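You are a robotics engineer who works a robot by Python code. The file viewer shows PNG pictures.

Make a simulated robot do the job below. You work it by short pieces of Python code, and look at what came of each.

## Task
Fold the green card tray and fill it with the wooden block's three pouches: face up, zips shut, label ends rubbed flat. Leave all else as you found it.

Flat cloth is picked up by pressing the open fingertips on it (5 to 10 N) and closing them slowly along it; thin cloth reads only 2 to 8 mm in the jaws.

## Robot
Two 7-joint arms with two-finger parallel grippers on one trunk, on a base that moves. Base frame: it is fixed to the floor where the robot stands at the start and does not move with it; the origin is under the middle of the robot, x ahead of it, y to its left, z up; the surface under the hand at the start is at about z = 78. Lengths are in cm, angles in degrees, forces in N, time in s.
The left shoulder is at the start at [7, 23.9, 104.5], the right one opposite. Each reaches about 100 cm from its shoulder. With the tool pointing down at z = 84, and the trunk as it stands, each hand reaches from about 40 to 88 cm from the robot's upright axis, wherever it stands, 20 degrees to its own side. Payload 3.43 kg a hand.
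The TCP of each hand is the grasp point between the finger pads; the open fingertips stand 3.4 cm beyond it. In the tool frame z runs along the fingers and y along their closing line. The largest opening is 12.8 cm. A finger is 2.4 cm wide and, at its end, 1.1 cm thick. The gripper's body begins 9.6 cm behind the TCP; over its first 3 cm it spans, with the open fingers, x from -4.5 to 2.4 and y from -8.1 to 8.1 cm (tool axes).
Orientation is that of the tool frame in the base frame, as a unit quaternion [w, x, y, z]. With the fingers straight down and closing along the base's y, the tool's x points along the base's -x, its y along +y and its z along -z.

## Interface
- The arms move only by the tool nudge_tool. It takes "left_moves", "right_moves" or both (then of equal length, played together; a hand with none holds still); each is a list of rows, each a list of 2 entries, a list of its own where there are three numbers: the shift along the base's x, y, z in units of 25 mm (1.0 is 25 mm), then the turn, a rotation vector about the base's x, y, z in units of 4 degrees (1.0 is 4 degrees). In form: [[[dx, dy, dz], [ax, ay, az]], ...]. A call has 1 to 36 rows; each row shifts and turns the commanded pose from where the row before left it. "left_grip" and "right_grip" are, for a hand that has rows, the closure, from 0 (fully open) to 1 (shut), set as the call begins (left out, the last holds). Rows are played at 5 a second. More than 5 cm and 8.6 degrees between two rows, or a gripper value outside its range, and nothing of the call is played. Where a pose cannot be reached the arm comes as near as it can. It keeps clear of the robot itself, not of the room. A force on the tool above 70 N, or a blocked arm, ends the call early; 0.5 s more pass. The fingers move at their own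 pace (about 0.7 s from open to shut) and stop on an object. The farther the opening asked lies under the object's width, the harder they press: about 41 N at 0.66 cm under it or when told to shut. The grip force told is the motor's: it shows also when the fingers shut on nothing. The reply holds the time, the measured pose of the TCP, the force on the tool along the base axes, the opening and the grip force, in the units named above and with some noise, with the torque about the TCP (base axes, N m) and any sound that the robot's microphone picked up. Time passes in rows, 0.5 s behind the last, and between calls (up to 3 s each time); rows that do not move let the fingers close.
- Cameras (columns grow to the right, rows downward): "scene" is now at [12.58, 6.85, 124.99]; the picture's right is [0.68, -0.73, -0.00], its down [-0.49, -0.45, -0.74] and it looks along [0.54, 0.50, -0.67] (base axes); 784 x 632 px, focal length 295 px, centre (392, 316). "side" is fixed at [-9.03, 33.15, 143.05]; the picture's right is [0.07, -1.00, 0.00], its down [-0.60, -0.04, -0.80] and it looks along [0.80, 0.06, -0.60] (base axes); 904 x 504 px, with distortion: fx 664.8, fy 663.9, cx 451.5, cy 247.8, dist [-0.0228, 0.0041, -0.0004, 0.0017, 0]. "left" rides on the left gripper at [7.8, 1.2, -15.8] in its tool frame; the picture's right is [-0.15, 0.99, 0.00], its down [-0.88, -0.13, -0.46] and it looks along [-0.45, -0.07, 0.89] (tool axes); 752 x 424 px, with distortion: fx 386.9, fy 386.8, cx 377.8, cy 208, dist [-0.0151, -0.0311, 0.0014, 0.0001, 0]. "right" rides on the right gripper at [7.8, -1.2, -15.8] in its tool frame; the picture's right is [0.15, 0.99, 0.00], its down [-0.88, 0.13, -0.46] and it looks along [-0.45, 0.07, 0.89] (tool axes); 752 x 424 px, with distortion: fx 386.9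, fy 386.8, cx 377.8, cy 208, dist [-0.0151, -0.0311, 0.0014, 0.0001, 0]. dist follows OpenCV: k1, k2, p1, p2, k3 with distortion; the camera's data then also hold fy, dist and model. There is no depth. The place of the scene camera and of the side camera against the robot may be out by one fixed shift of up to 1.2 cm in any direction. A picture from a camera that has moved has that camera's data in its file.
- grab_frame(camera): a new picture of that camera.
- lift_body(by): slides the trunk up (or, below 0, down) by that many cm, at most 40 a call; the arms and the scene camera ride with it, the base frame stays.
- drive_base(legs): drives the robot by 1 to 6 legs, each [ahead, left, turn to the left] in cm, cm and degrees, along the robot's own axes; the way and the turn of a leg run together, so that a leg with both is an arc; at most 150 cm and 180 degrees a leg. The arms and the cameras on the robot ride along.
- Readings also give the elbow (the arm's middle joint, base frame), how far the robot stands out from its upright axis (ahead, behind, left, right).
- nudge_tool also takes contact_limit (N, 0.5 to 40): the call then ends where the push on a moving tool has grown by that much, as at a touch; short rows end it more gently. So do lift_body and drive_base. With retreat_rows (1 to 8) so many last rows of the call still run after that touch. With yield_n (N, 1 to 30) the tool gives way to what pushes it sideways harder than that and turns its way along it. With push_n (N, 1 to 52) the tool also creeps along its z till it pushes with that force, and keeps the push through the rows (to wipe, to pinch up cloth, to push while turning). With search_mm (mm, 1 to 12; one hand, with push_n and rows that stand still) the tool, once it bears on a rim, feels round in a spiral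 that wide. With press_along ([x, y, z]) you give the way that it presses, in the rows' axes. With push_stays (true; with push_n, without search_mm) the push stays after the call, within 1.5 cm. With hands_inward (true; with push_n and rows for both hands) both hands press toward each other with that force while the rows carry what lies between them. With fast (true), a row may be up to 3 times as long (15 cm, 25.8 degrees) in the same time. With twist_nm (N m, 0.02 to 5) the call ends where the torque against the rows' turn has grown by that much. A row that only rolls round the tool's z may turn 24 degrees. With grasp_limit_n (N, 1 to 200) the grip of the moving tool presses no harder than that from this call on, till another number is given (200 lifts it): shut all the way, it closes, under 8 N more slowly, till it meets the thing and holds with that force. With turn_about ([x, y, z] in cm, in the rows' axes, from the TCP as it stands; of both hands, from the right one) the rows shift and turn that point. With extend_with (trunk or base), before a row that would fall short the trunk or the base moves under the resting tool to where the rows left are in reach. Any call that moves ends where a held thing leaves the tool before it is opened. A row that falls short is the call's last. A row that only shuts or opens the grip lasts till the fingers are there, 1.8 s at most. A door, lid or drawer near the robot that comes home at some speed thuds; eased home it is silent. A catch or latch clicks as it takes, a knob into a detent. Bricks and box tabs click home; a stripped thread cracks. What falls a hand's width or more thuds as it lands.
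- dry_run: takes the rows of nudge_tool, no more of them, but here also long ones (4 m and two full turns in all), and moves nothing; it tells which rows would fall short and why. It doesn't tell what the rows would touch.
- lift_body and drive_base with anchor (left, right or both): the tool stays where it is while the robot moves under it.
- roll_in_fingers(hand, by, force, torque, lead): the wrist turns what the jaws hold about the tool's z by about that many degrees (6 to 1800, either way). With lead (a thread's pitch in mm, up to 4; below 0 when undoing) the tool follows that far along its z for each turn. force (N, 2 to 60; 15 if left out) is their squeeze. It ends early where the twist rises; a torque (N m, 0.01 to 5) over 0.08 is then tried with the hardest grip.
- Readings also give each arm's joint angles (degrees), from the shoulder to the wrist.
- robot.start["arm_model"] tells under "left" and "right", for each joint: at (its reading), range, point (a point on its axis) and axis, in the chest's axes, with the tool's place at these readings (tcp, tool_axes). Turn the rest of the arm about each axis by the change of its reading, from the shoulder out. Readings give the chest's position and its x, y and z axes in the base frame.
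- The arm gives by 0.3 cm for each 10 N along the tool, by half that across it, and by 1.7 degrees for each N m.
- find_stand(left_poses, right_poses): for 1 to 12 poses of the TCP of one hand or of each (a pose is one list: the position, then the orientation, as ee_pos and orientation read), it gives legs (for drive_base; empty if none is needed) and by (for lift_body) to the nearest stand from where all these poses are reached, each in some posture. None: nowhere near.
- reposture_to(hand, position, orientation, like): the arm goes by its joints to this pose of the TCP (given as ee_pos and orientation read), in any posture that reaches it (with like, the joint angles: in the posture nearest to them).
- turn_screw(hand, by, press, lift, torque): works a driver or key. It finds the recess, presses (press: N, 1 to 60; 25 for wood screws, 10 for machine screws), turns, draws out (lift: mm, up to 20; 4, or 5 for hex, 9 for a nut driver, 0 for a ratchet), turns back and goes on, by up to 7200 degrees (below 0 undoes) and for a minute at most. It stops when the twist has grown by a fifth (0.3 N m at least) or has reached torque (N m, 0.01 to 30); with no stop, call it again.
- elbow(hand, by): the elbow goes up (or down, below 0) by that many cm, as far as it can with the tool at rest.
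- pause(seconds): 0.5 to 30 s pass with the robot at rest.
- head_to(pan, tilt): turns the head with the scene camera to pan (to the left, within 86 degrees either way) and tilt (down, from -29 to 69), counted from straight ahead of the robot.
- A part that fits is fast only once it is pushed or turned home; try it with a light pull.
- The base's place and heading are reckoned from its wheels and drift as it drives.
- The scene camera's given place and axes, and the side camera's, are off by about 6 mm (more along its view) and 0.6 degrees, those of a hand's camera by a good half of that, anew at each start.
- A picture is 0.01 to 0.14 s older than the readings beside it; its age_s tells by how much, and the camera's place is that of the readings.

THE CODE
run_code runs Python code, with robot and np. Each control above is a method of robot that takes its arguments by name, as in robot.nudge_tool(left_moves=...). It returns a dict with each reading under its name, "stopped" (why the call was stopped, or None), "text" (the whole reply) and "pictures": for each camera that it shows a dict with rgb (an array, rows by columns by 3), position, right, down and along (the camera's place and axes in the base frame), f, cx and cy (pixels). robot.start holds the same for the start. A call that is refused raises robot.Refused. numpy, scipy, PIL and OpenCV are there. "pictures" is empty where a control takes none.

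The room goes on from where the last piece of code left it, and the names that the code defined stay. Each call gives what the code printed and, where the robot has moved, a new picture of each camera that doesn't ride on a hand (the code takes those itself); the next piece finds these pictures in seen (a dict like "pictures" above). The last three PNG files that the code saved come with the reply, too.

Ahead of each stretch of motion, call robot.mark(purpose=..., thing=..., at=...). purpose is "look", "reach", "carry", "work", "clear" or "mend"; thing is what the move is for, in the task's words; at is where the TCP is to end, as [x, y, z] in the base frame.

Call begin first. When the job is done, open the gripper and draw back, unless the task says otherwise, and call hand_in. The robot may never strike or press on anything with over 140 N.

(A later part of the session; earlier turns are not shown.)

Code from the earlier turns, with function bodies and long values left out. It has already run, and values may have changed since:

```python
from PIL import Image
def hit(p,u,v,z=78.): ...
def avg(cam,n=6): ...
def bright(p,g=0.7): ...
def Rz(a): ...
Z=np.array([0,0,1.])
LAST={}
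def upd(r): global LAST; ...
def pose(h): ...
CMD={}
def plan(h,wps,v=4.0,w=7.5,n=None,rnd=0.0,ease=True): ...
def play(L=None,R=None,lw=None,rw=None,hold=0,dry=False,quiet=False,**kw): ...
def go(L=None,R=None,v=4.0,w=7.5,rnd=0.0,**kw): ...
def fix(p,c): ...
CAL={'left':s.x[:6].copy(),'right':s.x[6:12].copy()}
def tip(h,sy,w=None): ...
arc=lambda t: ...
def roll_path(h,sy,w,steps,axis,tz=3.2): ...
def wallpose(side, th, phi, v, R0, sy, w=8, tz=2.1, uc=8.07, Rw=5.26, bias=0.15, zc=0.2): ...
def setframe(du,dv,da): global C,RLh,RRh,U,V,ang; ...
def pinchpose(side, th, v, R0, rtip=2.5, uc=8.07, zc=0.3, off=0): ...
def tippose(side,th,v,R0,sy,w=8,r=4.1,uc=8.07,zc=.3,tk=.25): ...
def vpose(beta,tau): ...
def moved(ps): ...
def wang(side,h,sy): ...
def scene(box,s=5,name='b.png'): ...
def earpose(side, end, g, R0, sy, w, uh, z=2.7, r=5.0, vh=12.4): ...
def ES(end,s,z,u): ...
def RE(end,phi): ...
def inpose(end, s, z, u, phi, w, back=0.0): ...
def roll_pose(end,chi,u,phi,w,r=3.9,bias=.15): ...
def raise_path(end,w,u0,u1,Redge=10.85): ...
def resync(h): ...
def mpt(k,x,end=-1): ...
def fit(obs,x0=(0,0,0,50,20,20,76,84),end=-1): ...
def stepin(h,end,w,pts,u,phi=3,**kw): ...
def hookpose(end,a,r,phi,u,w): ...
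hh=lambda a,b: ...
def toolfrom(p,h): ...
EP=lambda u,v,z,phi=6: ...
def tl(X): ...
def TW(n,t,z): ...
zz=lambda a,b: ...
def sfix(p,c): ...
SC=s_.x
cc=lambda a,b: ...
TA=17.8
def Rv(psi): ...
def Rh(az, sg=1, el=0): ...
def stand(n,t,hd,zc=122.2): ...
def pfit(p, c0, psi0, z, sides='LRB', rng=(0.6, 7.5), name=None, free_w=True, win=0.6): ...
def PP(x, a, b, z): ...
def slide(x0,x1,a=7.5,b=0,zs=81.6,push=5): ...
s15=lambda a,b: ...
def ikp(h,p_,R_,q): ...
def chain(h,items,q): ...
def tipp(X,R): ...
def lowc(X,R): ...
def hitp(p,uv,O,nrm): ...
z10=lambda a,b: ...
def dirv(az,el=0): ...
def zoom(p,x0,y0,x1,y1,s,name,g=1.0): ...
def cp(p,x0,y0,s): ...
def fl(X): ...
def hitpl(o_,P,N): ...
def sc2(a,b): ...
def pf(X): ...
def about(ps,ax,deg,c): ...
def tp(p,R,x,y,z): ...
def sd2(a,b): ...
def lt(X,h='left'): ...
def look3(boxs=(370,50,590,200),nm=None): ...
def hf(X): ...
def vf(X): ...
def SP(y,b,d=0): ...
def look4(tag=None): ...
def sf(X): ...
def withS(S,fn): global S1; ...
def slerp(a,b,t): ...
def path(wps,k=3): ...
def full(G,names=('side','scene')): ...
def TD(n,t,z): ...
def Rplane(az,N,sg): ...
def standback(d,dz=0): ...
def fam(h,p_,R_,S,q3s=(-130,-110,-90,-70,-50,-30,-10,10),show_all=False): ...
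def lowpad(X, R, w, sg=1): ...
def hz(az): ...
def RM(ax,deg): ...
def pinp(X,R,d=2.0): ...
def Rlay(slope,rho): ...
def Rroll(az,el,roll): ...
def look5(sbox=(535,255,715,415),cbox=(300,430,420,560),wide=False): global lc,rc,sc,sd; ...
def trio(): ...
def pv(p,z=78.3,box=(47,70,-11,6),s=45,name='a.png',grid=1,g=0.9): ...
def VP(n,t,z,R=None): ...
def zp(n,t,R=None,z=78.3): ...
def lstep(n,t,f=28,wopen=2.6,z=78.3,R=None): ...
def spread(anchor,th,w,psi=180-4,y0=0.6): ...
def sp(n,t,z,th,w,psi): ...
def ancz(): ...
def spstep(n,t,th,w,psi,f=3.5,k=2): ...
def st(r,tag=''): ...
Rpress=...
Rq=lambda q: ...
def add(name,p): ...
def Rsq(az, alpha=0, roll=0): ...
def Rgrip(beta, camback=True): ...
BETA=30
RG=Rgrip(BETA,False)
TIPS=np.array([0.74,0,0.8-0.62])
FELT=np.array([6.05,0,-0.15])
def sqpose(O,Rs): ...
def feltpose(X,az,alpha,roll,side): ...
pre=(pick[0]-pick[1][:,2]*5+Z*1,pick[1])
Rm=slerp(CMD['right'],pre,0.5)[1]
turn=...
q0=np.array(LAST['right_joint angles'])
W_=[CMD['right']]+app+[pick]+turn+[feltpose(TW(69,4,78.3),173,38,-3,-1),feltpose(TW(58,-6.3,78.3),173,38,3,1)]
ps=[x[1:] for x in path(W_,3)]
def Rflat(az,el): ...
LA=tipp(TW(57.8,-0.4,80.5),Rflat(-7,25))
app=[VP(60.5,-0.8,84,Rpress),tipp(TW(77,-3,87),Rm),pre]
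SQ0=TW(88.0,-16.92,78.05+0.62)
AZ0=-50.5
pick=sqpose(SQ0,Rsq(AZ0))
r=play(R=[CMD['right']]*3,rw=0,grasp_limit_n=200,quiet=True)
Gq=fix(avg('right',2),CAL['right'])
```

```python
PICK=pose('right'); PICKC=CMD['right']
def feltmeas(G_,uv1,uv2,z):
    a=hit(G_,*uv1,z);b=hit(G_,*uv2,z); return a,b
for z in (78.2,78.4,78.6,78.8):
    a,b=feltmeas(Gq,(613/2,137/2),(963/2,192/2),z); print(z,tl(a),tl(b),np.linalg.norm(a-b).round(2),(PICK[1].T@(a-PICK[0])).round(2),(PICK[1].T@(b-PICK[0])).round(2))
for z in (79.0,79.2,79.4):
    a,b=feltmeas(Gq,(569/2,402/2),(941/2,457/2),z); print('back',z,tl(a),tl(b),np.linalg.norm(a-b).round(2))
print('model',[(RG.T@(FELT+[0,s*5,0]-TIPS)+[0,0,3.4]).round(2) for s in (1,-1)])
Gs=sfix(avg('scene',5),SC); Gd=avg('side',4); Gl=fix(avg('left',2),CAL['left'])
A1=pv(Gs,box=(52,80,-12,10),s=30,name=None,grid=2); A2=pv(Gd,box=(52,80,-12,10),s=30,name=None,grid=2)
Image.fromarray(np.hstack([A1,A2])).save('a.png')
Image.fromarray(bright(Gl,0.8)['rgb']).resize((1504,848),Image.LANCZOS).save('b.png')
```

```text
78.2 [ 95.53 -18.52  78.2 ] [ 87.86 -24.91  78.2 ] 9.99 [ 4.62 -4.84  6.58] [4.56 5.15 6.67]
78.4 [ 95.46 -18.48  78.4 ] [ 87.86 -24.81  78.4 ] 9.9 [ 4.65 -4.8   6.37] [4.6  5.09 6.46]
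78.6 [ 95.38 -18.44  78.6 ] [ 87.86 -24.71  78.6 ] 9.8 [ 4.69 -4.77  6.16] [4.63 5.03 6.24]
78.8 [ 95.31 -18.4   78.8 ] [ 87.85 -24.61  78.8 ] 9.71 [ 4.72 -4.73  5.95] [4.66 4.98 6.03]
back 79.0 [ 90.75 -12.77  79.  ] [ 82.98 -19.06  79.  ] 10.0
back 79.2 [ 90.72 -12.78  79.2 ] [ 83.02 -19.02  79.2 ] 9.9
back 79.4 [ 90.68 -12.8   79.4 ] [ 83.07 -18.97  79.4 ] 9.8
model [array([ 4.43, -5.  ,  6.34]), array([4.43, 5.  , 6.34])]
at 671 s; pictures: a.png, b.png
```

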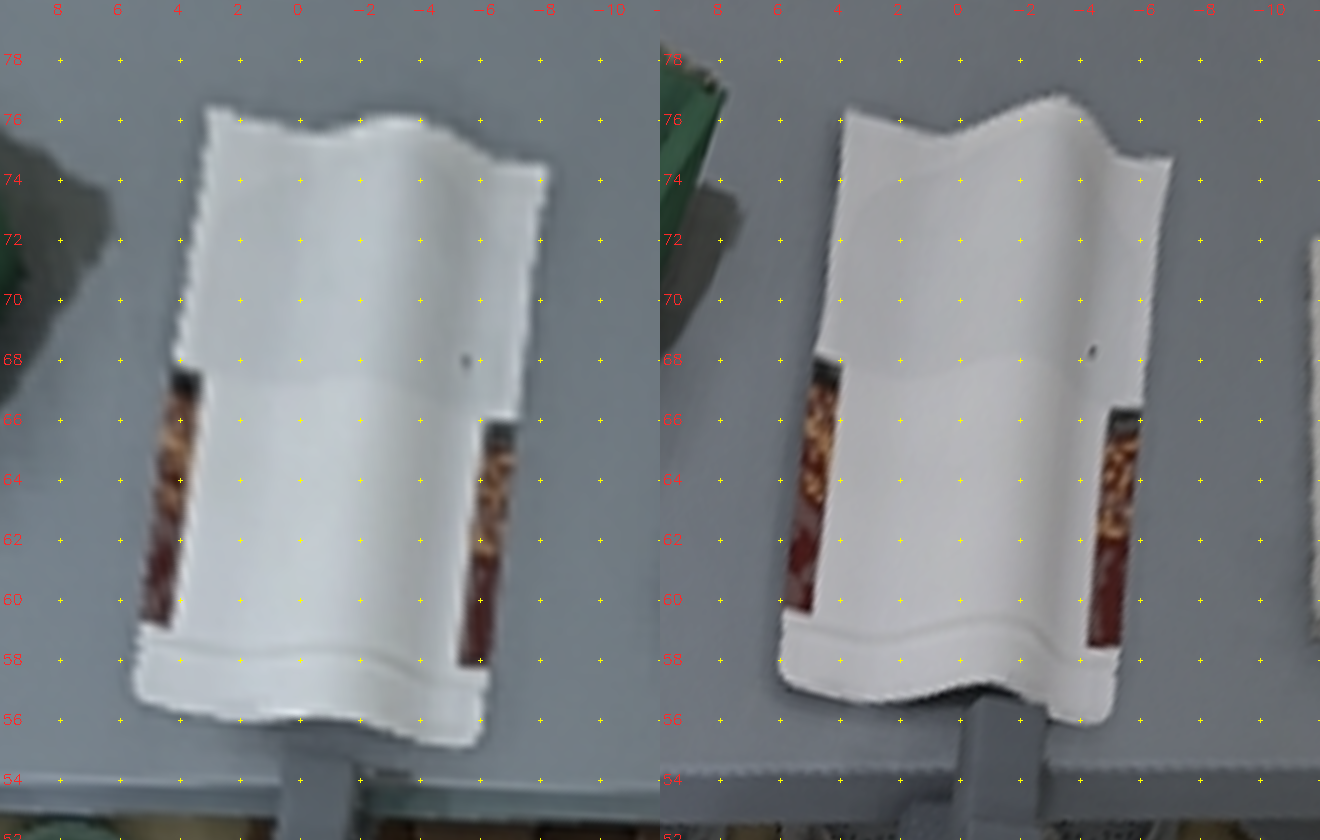

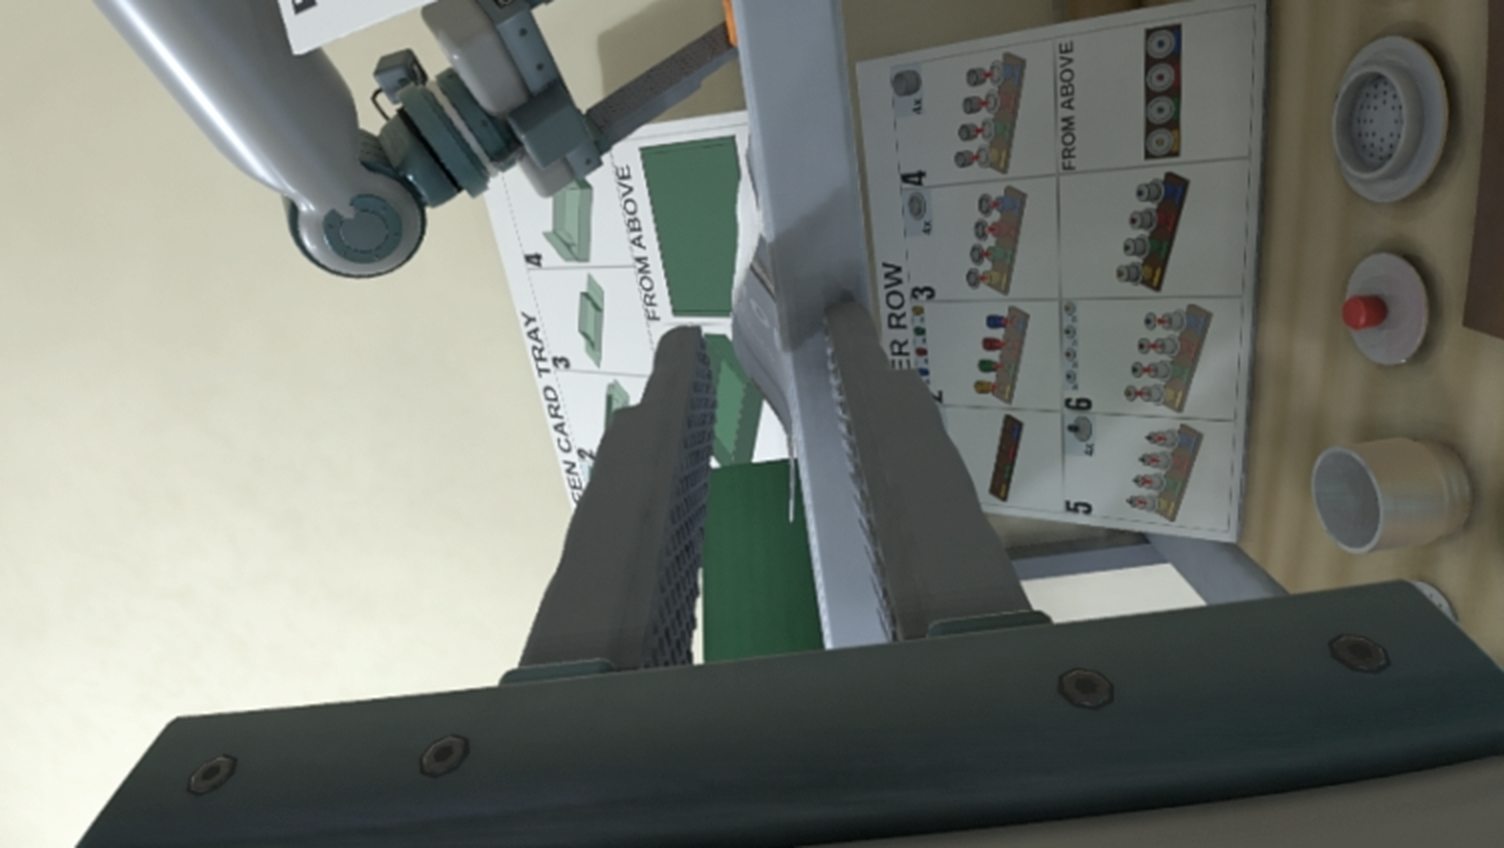

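```python
FT=np.array([4.5,0.1,6.55])
def feltpose(X,az,alpha,roll,side):
    R_=Rsq(az,alpha,roll)@RG; return (np.array(X)-R_@(FT+[0,-side*4.95,0]),R_)
def felt(side): p_,R_=pose('right'); return tl(p_+R_@(FT+[0,-side*4.95,0]))
def lanc(n,t,z,az=-7,el=25):
    R_=Rflat(az,el); return tipp(TW(n,t,z)+R_[:,0]*1.2,R_)
def lanct(): p_,R_=pose('left'); return tl(tip('left',-1)-R_[:,0]*1.2),tl(tip('left',1)-R_[:,0]*1.2)
hovB=feltpose(TW(59.3,5.5,81.0),173,38,3,-1)
turn=[sqpose(SQ0+Z*3+TD(-0.5,0.7,0),Rsq(AZ0,3)),sqpose(TW(84,-11,85),Rsq(-62,18)),sqpose(TW(78,-3,87),Rsq(-110,38)),sqpose(TW(69,-1,86.5),Rsq(-160,38)),hovB]
LA=lanc(56.8,-0.35,80.6)
Lw=[tipp(TW(52.5,-1,80.5),slerp(CMD['left'],LA,0.08)[1]),tipp(TW(52,-0.5,83),slerp(CMD['left'],LA,0.7)[1]),LA]
go(L=Lw,R=turn,v=3.5,w=7,rnd=3,dry=True)
robot.mark(purpose='carry',thing='squeegee to the label ends',at=list(map(float,hovB[0])))
r=go(L=Lw,R=turn,v=3.5,w=7,rnd=3,lw=8.6,quiet=True); st(r); print(felt(-1),felt(1),lanct(),r['left_joint angles'],r['right_joint angles'],r['right_gripper_width'])
Gq=fix(avg('right',2),CAL['right']); Gl=fix(avg('left',2),CAL['left'])
Image.fromarray(np.vstack([bright(Gq,0.8)['rgb'],bright(Gl,0.8)['rgb']])).resize((1128,1272),Image.LANCZOS).save('b.png')
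Image.fromarray(np.hstack([pv(Gq,box=(52,72,-10,8),s=40,name=None),pv(Gl,box=(52,72,-10,8),s=40,name=None)])).save('a.png')
```

```text
every row is in reach
 676.7 L w 8.62 g 0.0 F [ 2.18 -0.07  0.7 ] | R F [-0.8   0.47  0.1 ] T [ 0.01 -0.01  0.01] [61.89 -4.7  85.16] [63.12  5.09 84.63] None
[59.12  5.5  80.9 ] [57.88 -4.31 81.42] (array([57.63,  3.9 , 80.97]), array([56.6 , -4.66, 80.92])) [4.1, 5.2, -56.8, 101.7, 162.0, 38.0, 26.4] [34.5, 30.7, -48.8, 110.1, 39.4, -111.1, 94.3] 9.88
at 677 s; pictures: scene, side, b.png, a.png
```

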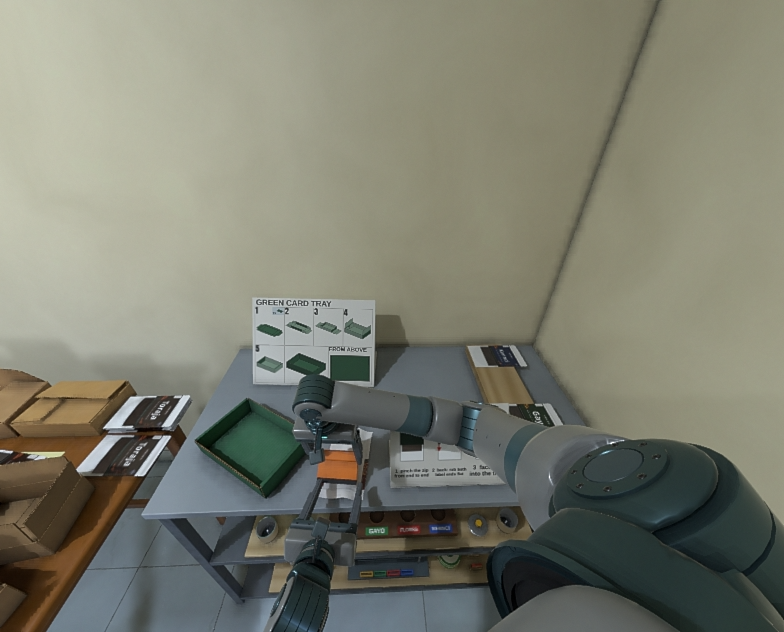

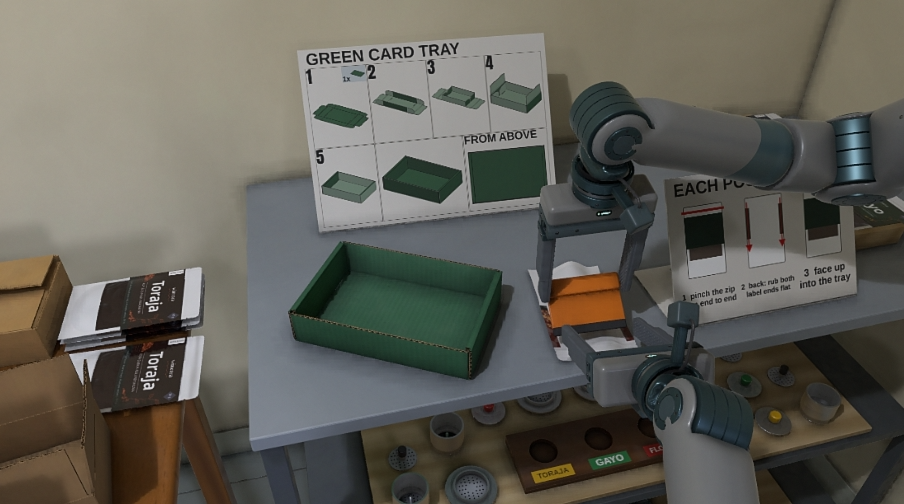

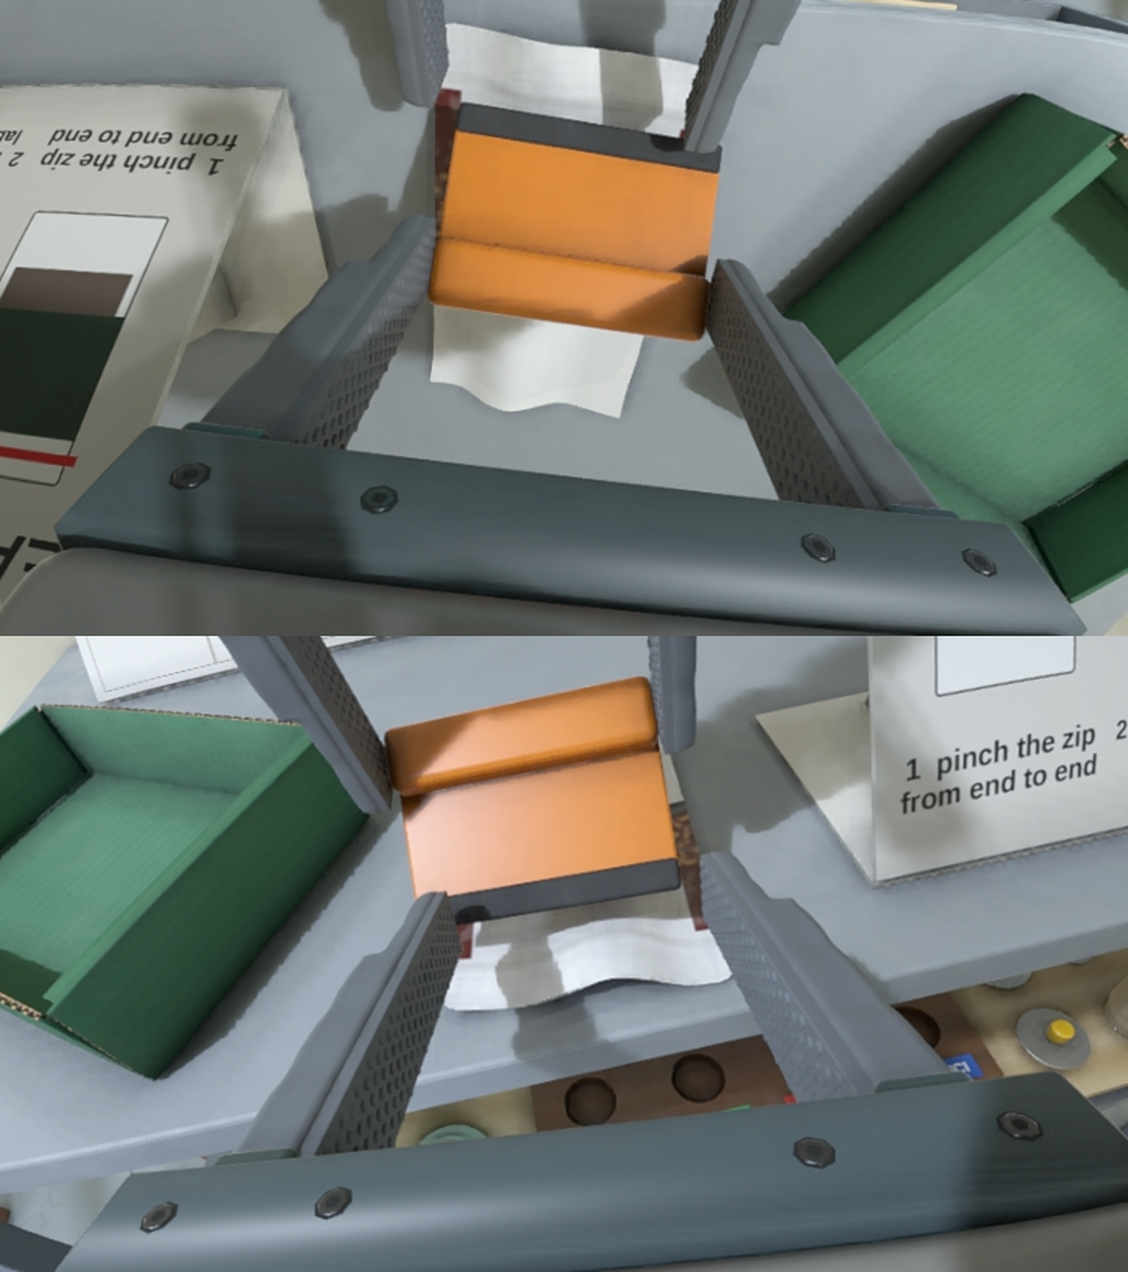

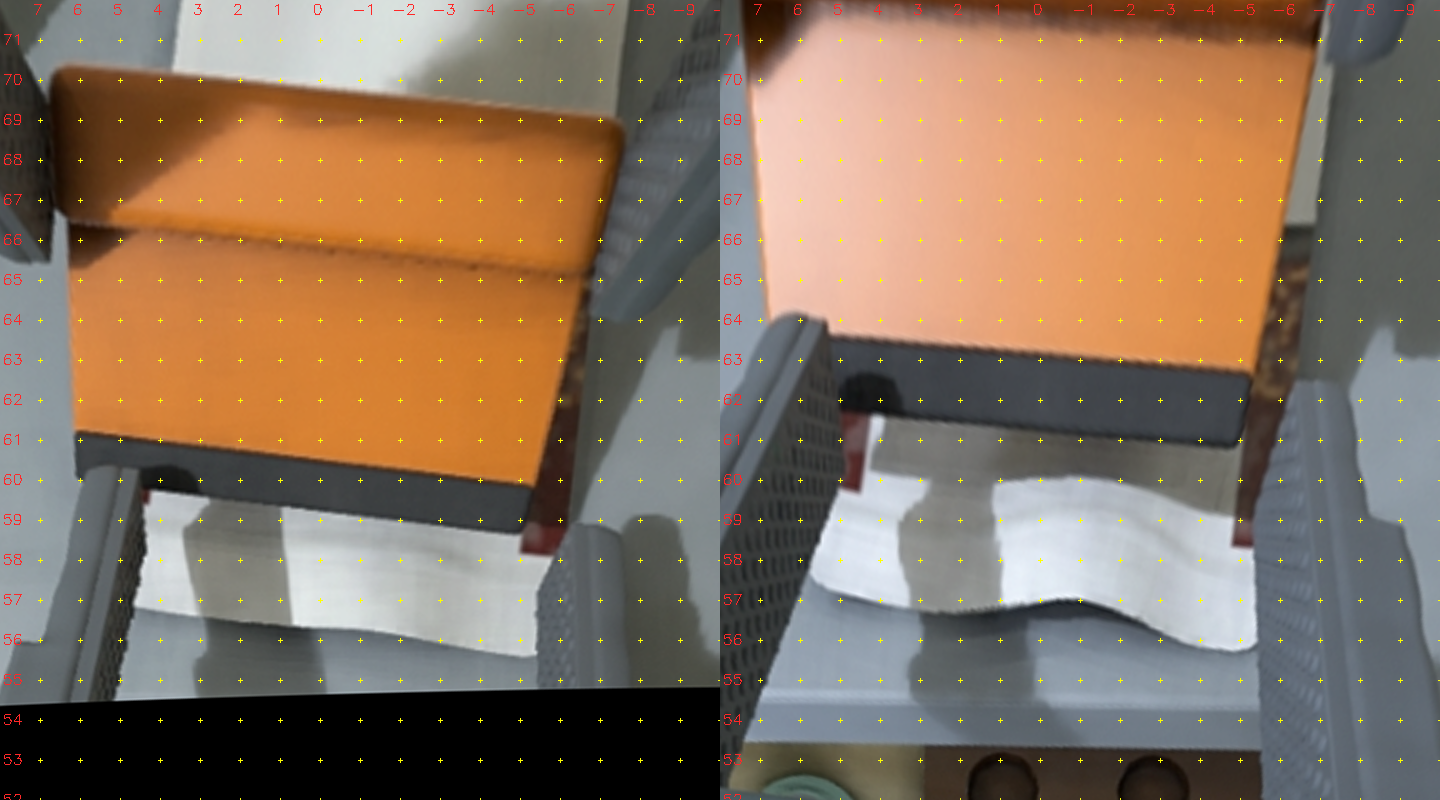

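```python
stB=feltpose(TW(59.3,5.6,78.55),173,38,3,-1)
robot.mark(purpose='work',thing='label end, set the squeegee on it',at=list(map(float,stB[0])))
r=go(R=[stB],L=[lanc(56.75,-0.3,78.7)],v=0.7,quiet=True); st(r); print(felt(-1),felt(1),lanct())
Gq=fix(avg('right',1),CAL['right']); Gl=fix(avg('left',1),CAL['left'])
Image.fromarray(np.hstack([pv(Gq,box=(52,72,-10,8),s=40,name=None),pv(Gl,box=(52,72,-10,8),s=40,name=None)])).save('a.png')
```

```text
678.2 L w 8.62 g 0.0 F [ 0.29 -0.41  1.3 ] | R F [ 0.17 -0.79 -0.6 ] T [0. 0. 0.] [61.85 -4.62 82.64] [63.07  5.18 82.11] None
[59.06  5.58 78.38] [57.84 -4.23 78.91] (array([57.45,  3.92, 79.11]), array([56.41, -4.64, 79.06]))
at 678 s; pictures: scene, side, a.png
```

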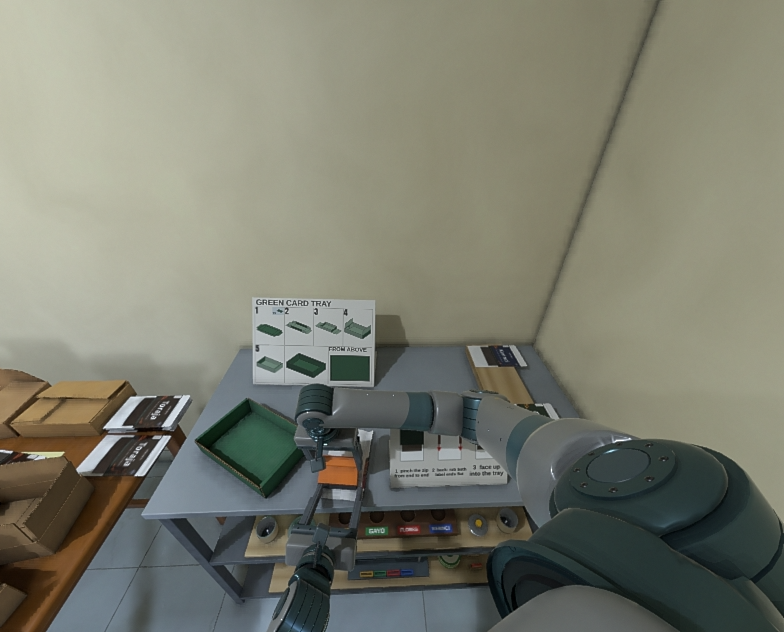

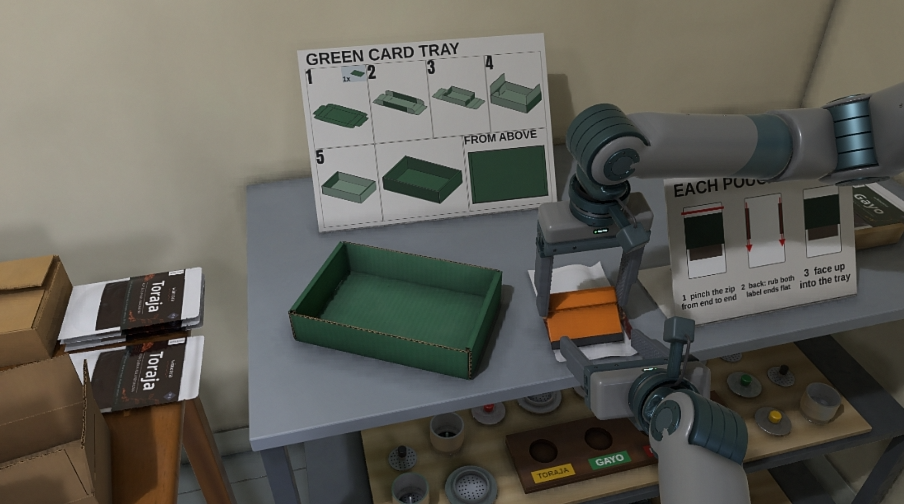

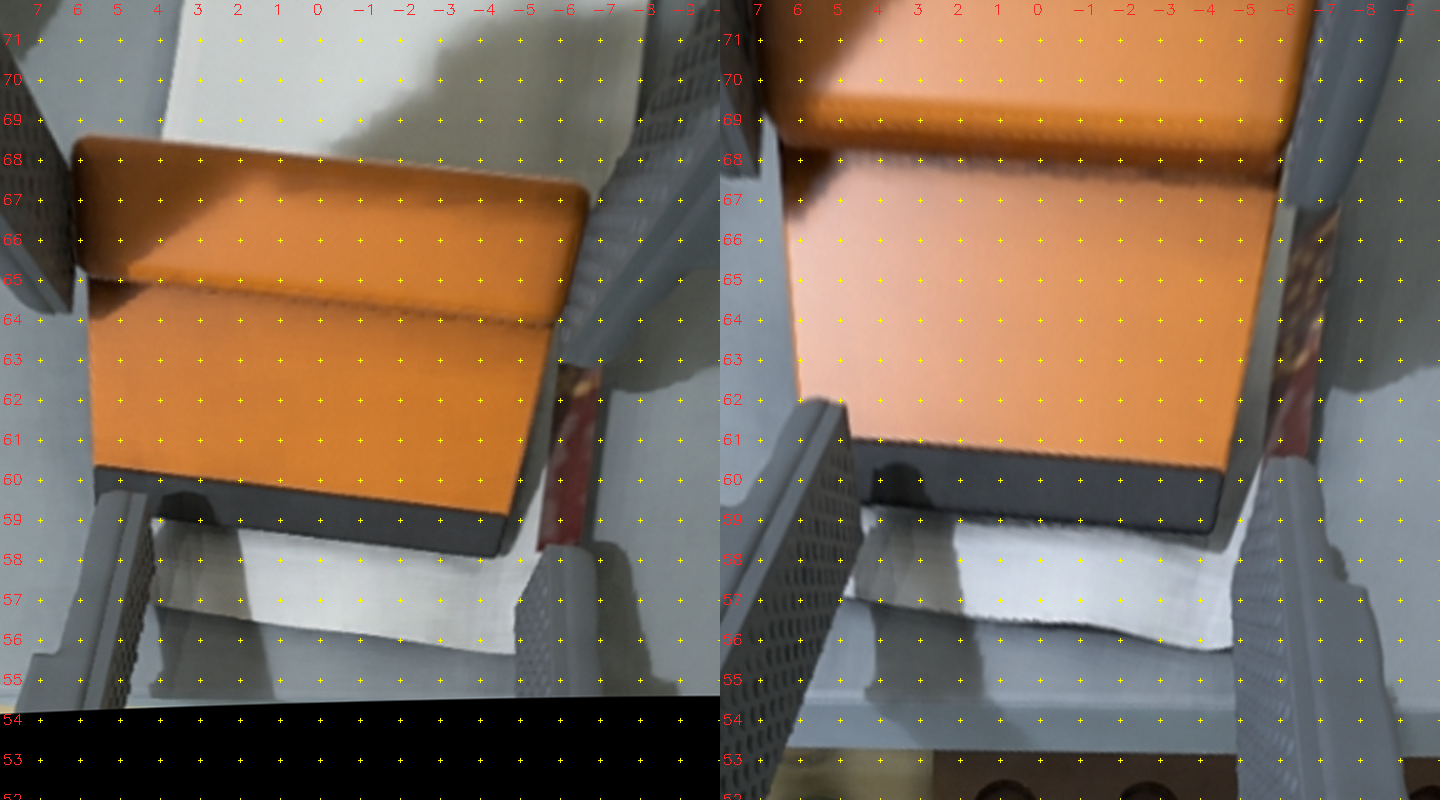

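```python
ap=lanc(57.1,-0.4,78.1)
robot.mark(purpose='work',thing='pouch, hold it down by the zip corners',at=list(map(float,ap[0])))
r=play(L=plan('left',[ap],n=2),hold=2,push_n=8,press_along=[0,0,-1],push_stays=True,quiet=True); st(r); print(lanct())
def stroke(d,az,f=8,step=0.6,pre=3,**kw):
    p0,R0=CMD['right']; k=int(np.ceil(d/step))
    ps=[(p0,R0)]*pre+[(p0+hz(az)*d*(i+1)/k,R0) for i in range(k)]
    robot.mark(purpose='work',thing='label end, rub it flat',at=list(map(float,ps[-1][0])))
    r=play(R=ps,push_n=f,press_along=[0,0,-1],quiet=True,**kw); st(r); print(felt(-1),felt(1),lanct()); return r
r=stroke(4.0,-7)
Gq=fix(avg('right',1),CAL['right']); Gl=fix(avg('left',1),CAL['left'])
Image.fromarray(np.hstack([pv(Gq,box=(52,72,-10,8),s=40,name=None),pv(Gl,box=(52,72,-10,8),s=40,name=None)])).save('a.png')
```

```text
679.3 L w 8.61 g 0.1 F [-0.12 -0.38 11.8 ] | R F [ 0.29 -0.41 -1.1 ] T [-0.03 -0.01  0.  ] [61.8  -4.64 82.67] [63.03  5.15 82.14] None
(array([57.96,  3.85, 78.04]), array([56.95, -4.7 , 78.04]))
 682.0 L w 8.64 g 0.3 F [ 0.38 -0.44  9.6 ] | R F [-2.88  0.19  2.8 ] T [0.12 0.32 0.11] [65.6  -5.05 82.03] [66.79  4.74 81.57] None
[62.74  5.17 77.88] [61.55 -4.64 78.34] (array([57.95,  3.84, 78.09]), array([56.86, -4.73, 78.07]))
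at 683 s; pictures: scene, side, a.png
```

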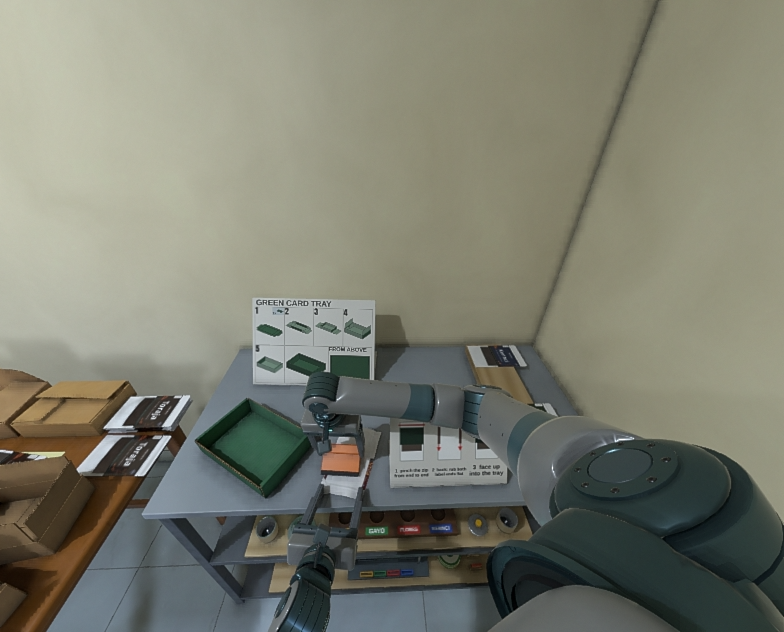

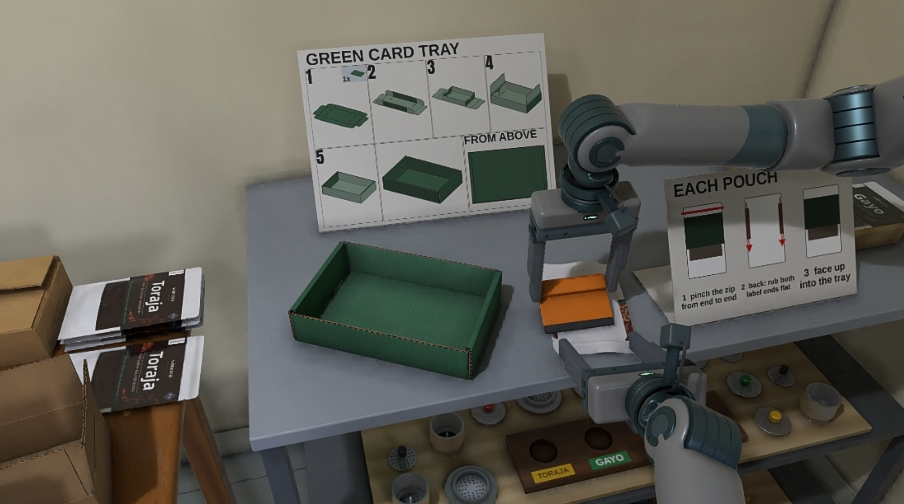

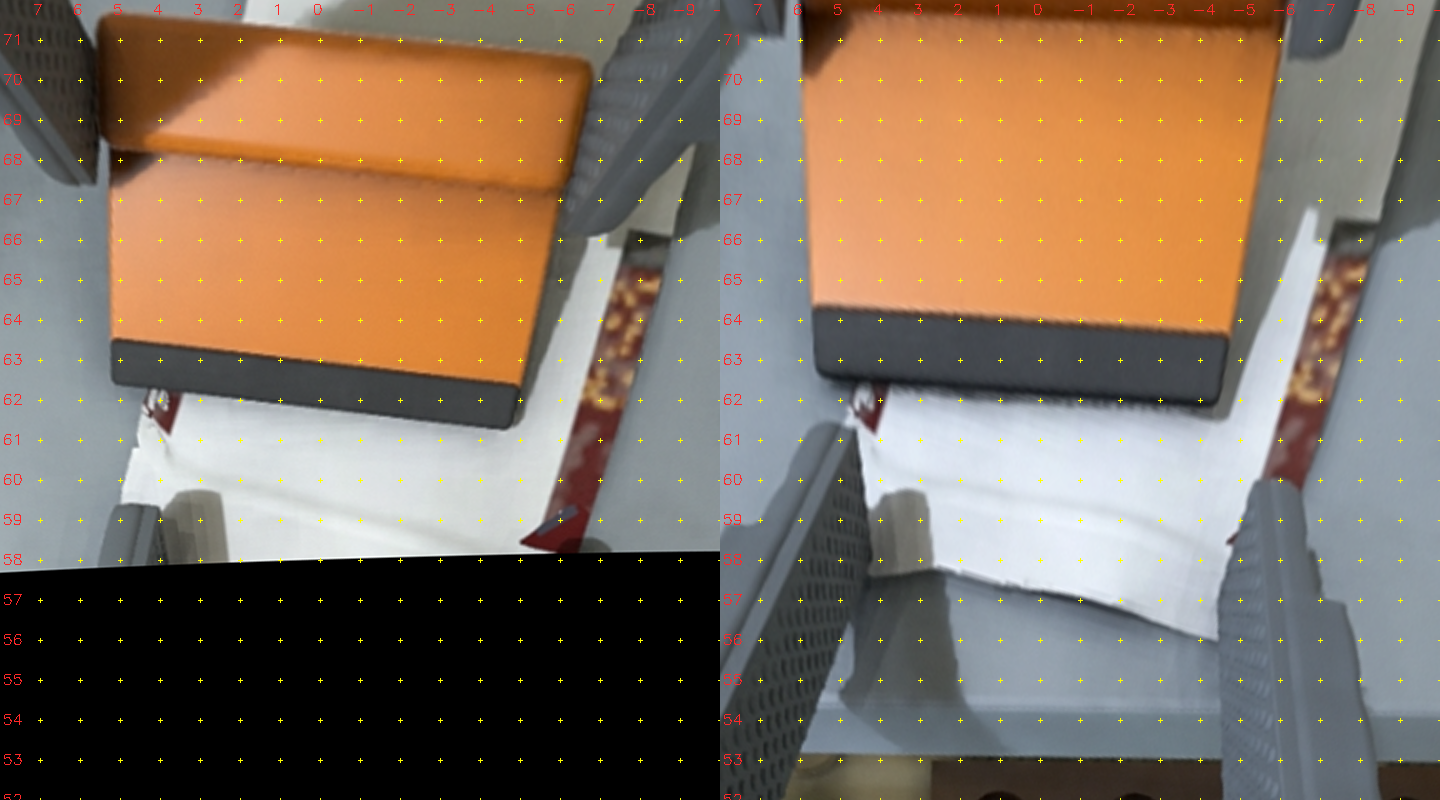

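```python
Gq=fix(avg('right',3),CAL['right']); Gl=fix(avg('left',3),CAL['left']); Gd=avg('side',4)
zoom(Gq,250,0,520,150,5.5,'a.png',0.9); zoom(Gl,250,100,520,280,5.5,'b.png',0.9); zoom(Gd,515,250,665,380,8,'c.png',0.9)
r=upd(robot.pause(seconds=0.5)); st(r); print(r['right_gripper_width'])
```

```text
683.4 L w 8.63 g 0.3 F [ 1.97 -1.05  8.2 ] | R F [-3.28 -1.05  3.7 ] T [0.18 0.34 0.15] [65.62 -5.04 82.04] [66.81  4.76 81.58] None
9.88
at 684 s; pictures: scene, side, a.png, b.png, c.png
```

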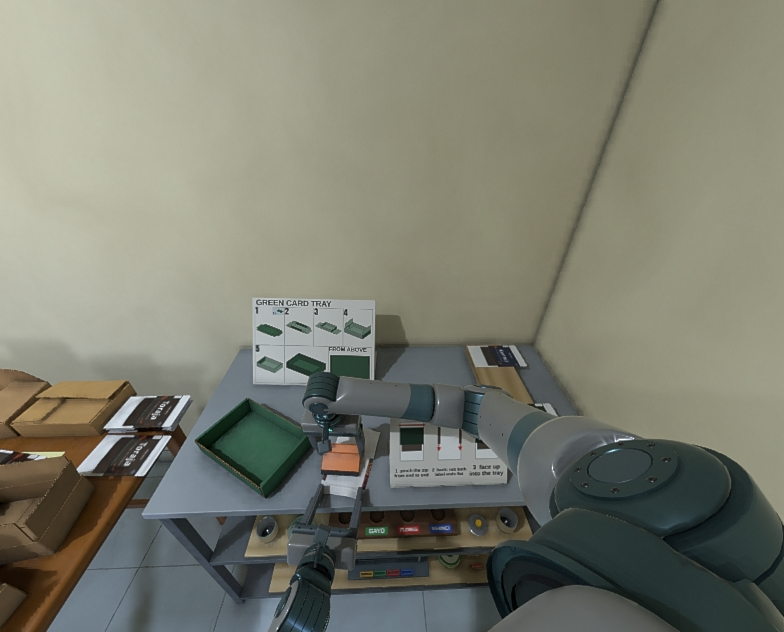

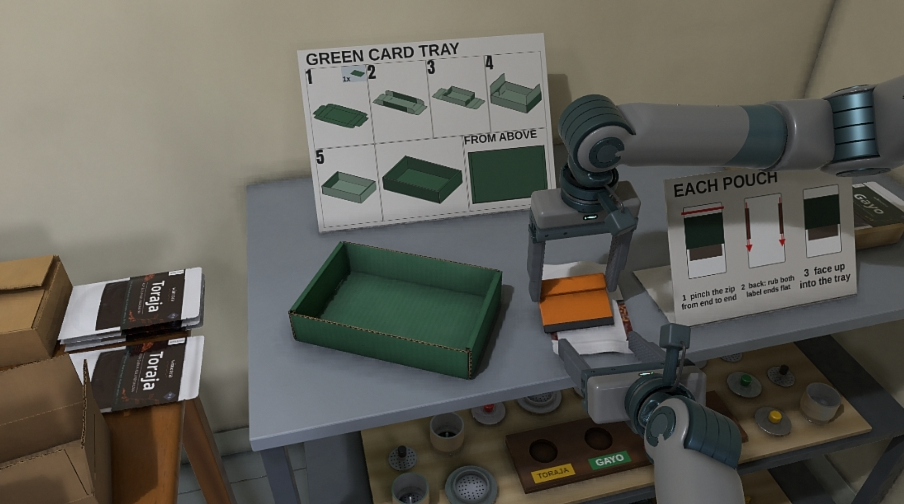

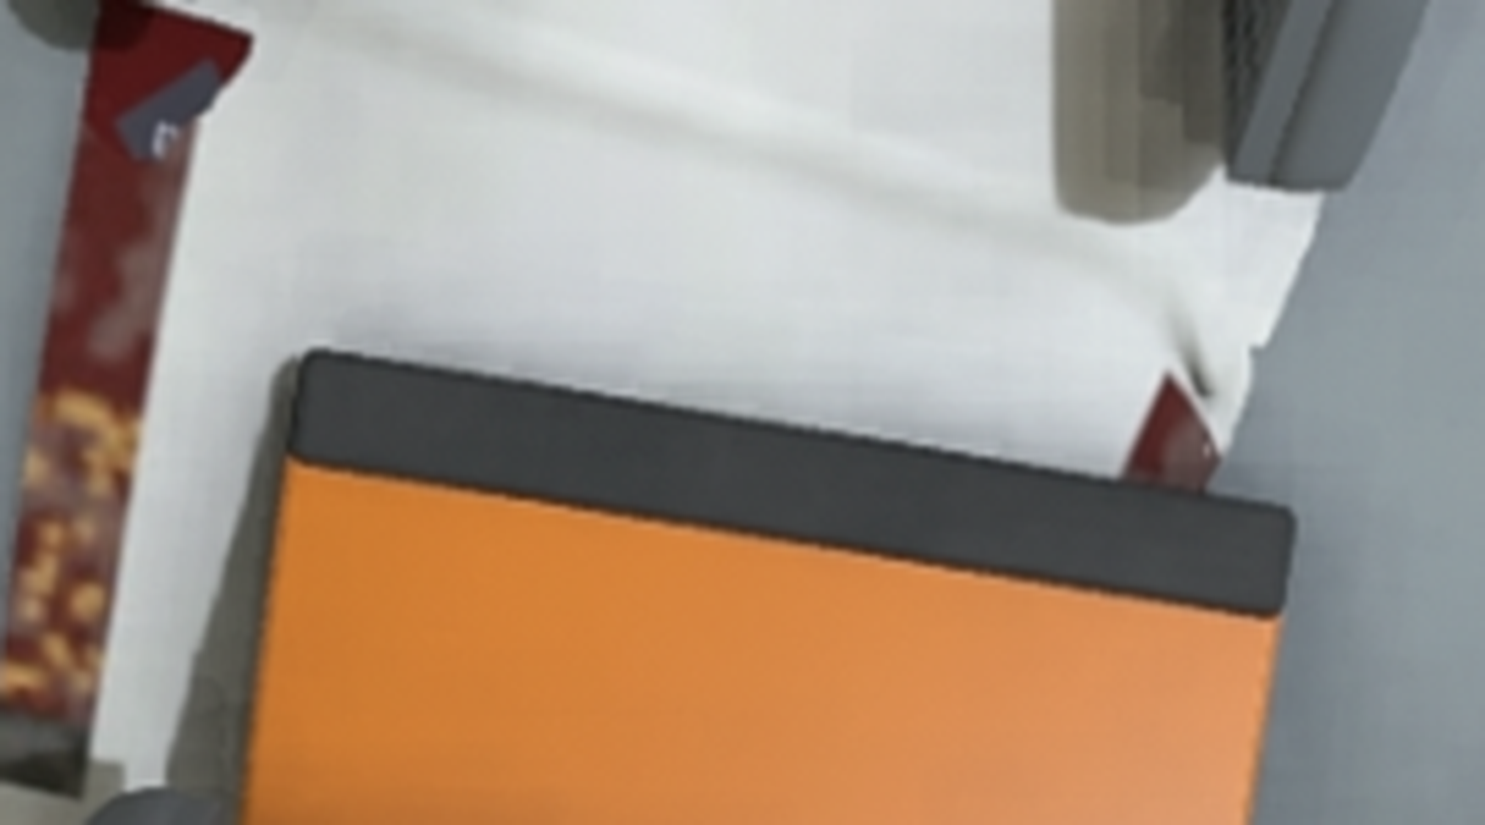

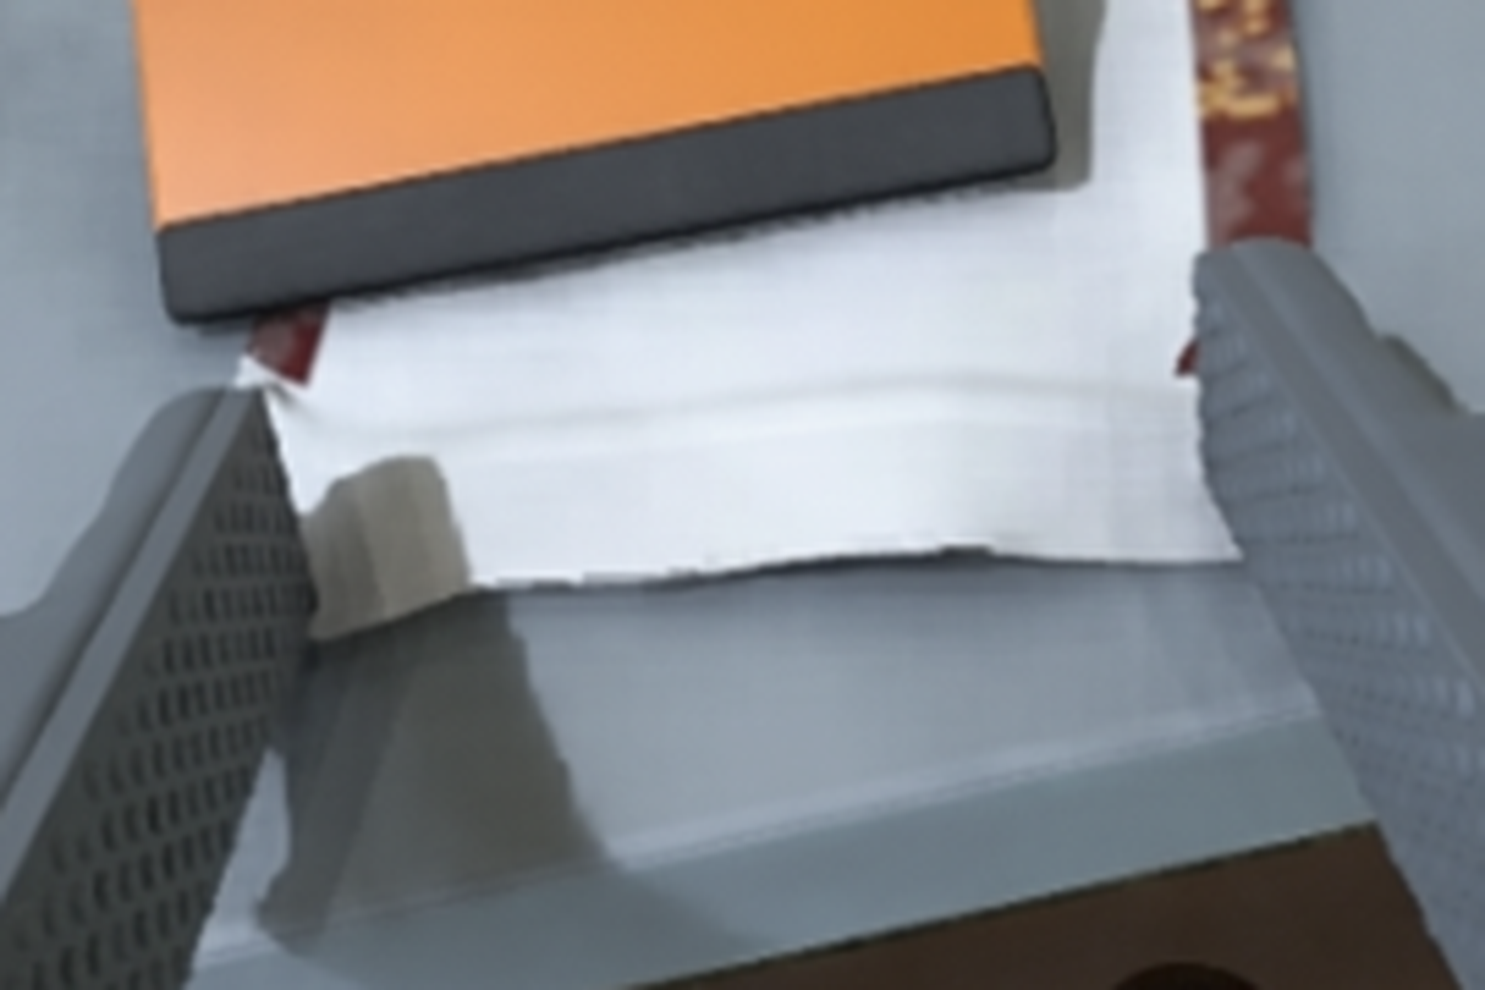

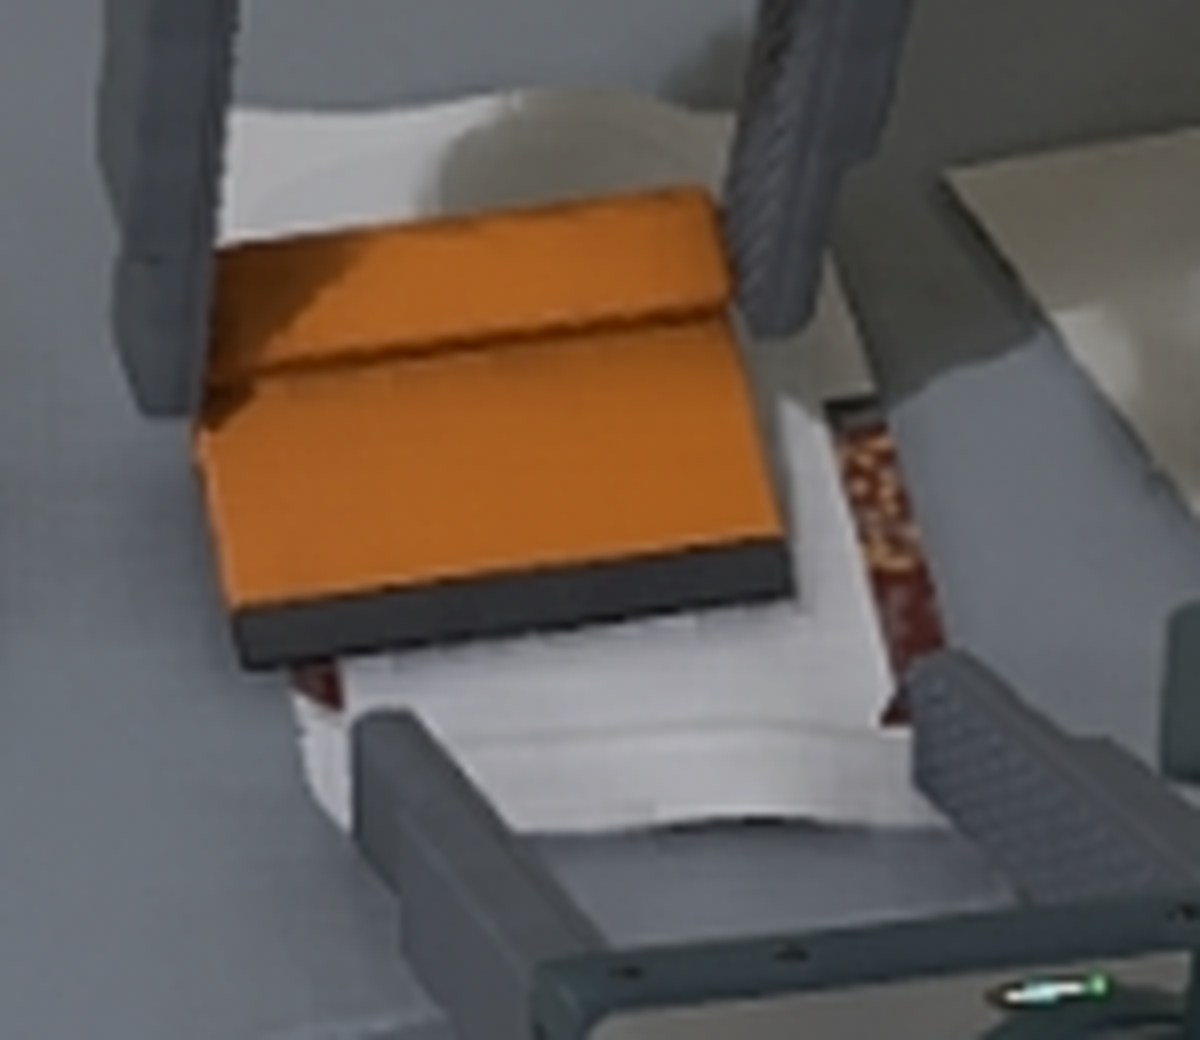

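```python
def fnow():
    p_,R_=CMD['right']; return p_,R_
X0=TW(*felt(-1))
ps=[]
for i in range(1,11):
    al=38-16*min(1,i/4); d=0.55*max(0,i-1)
    ps.append(feltpose(X0+hz(-14)*d,173-4*min(1,i/6),al,3-1*min(1,i/4),-1))
play(R=ps,dry=True)
robot.mark(purpose='work',thing='label end, rub it flat',at=list(map(float,ps[-1][0])))
r=play(R=ps,push_n=6,press_along=[0,0,-1],quiet=True); st(r); print(felt(-1),felt(1),lanct(),r['right_joint angles'])
Gq=fix(avg('right',2),CAL['right']); Gl=fix(avg('left',2),CAL['left'])
Image.fromarray(np.hstack([pv(Gq,box=(54,74,-11,7),s=40,name=None),pv(Gl,box=(54,74,-11,7),s=40,name=None)])).save('a.png')
zoom(Gl,250,40,520,240,5.5,'b.png',0.9)
```

```text
every row is in reach
 686.7 L w 8.55 g 0.1 F [1.09 1.12 8.4 ] | R F [-1.69  0.96  2.3 ] T [0.21 0.27 0.1 ] [70.6  -6.54 80.18] [72.49  3.15 79.83] None
[67.69  4.1  77.33] [65.8  -5.61 77.68] (array([58.  ,  3.79, 78.19]), array([57.  , -4.71, 78.15])) [41.0, 34.7, -48.2, 82.4, 58.2, -95.6, 78.6]
at 688 s; pictures: scene, side, a.png, b.png
```

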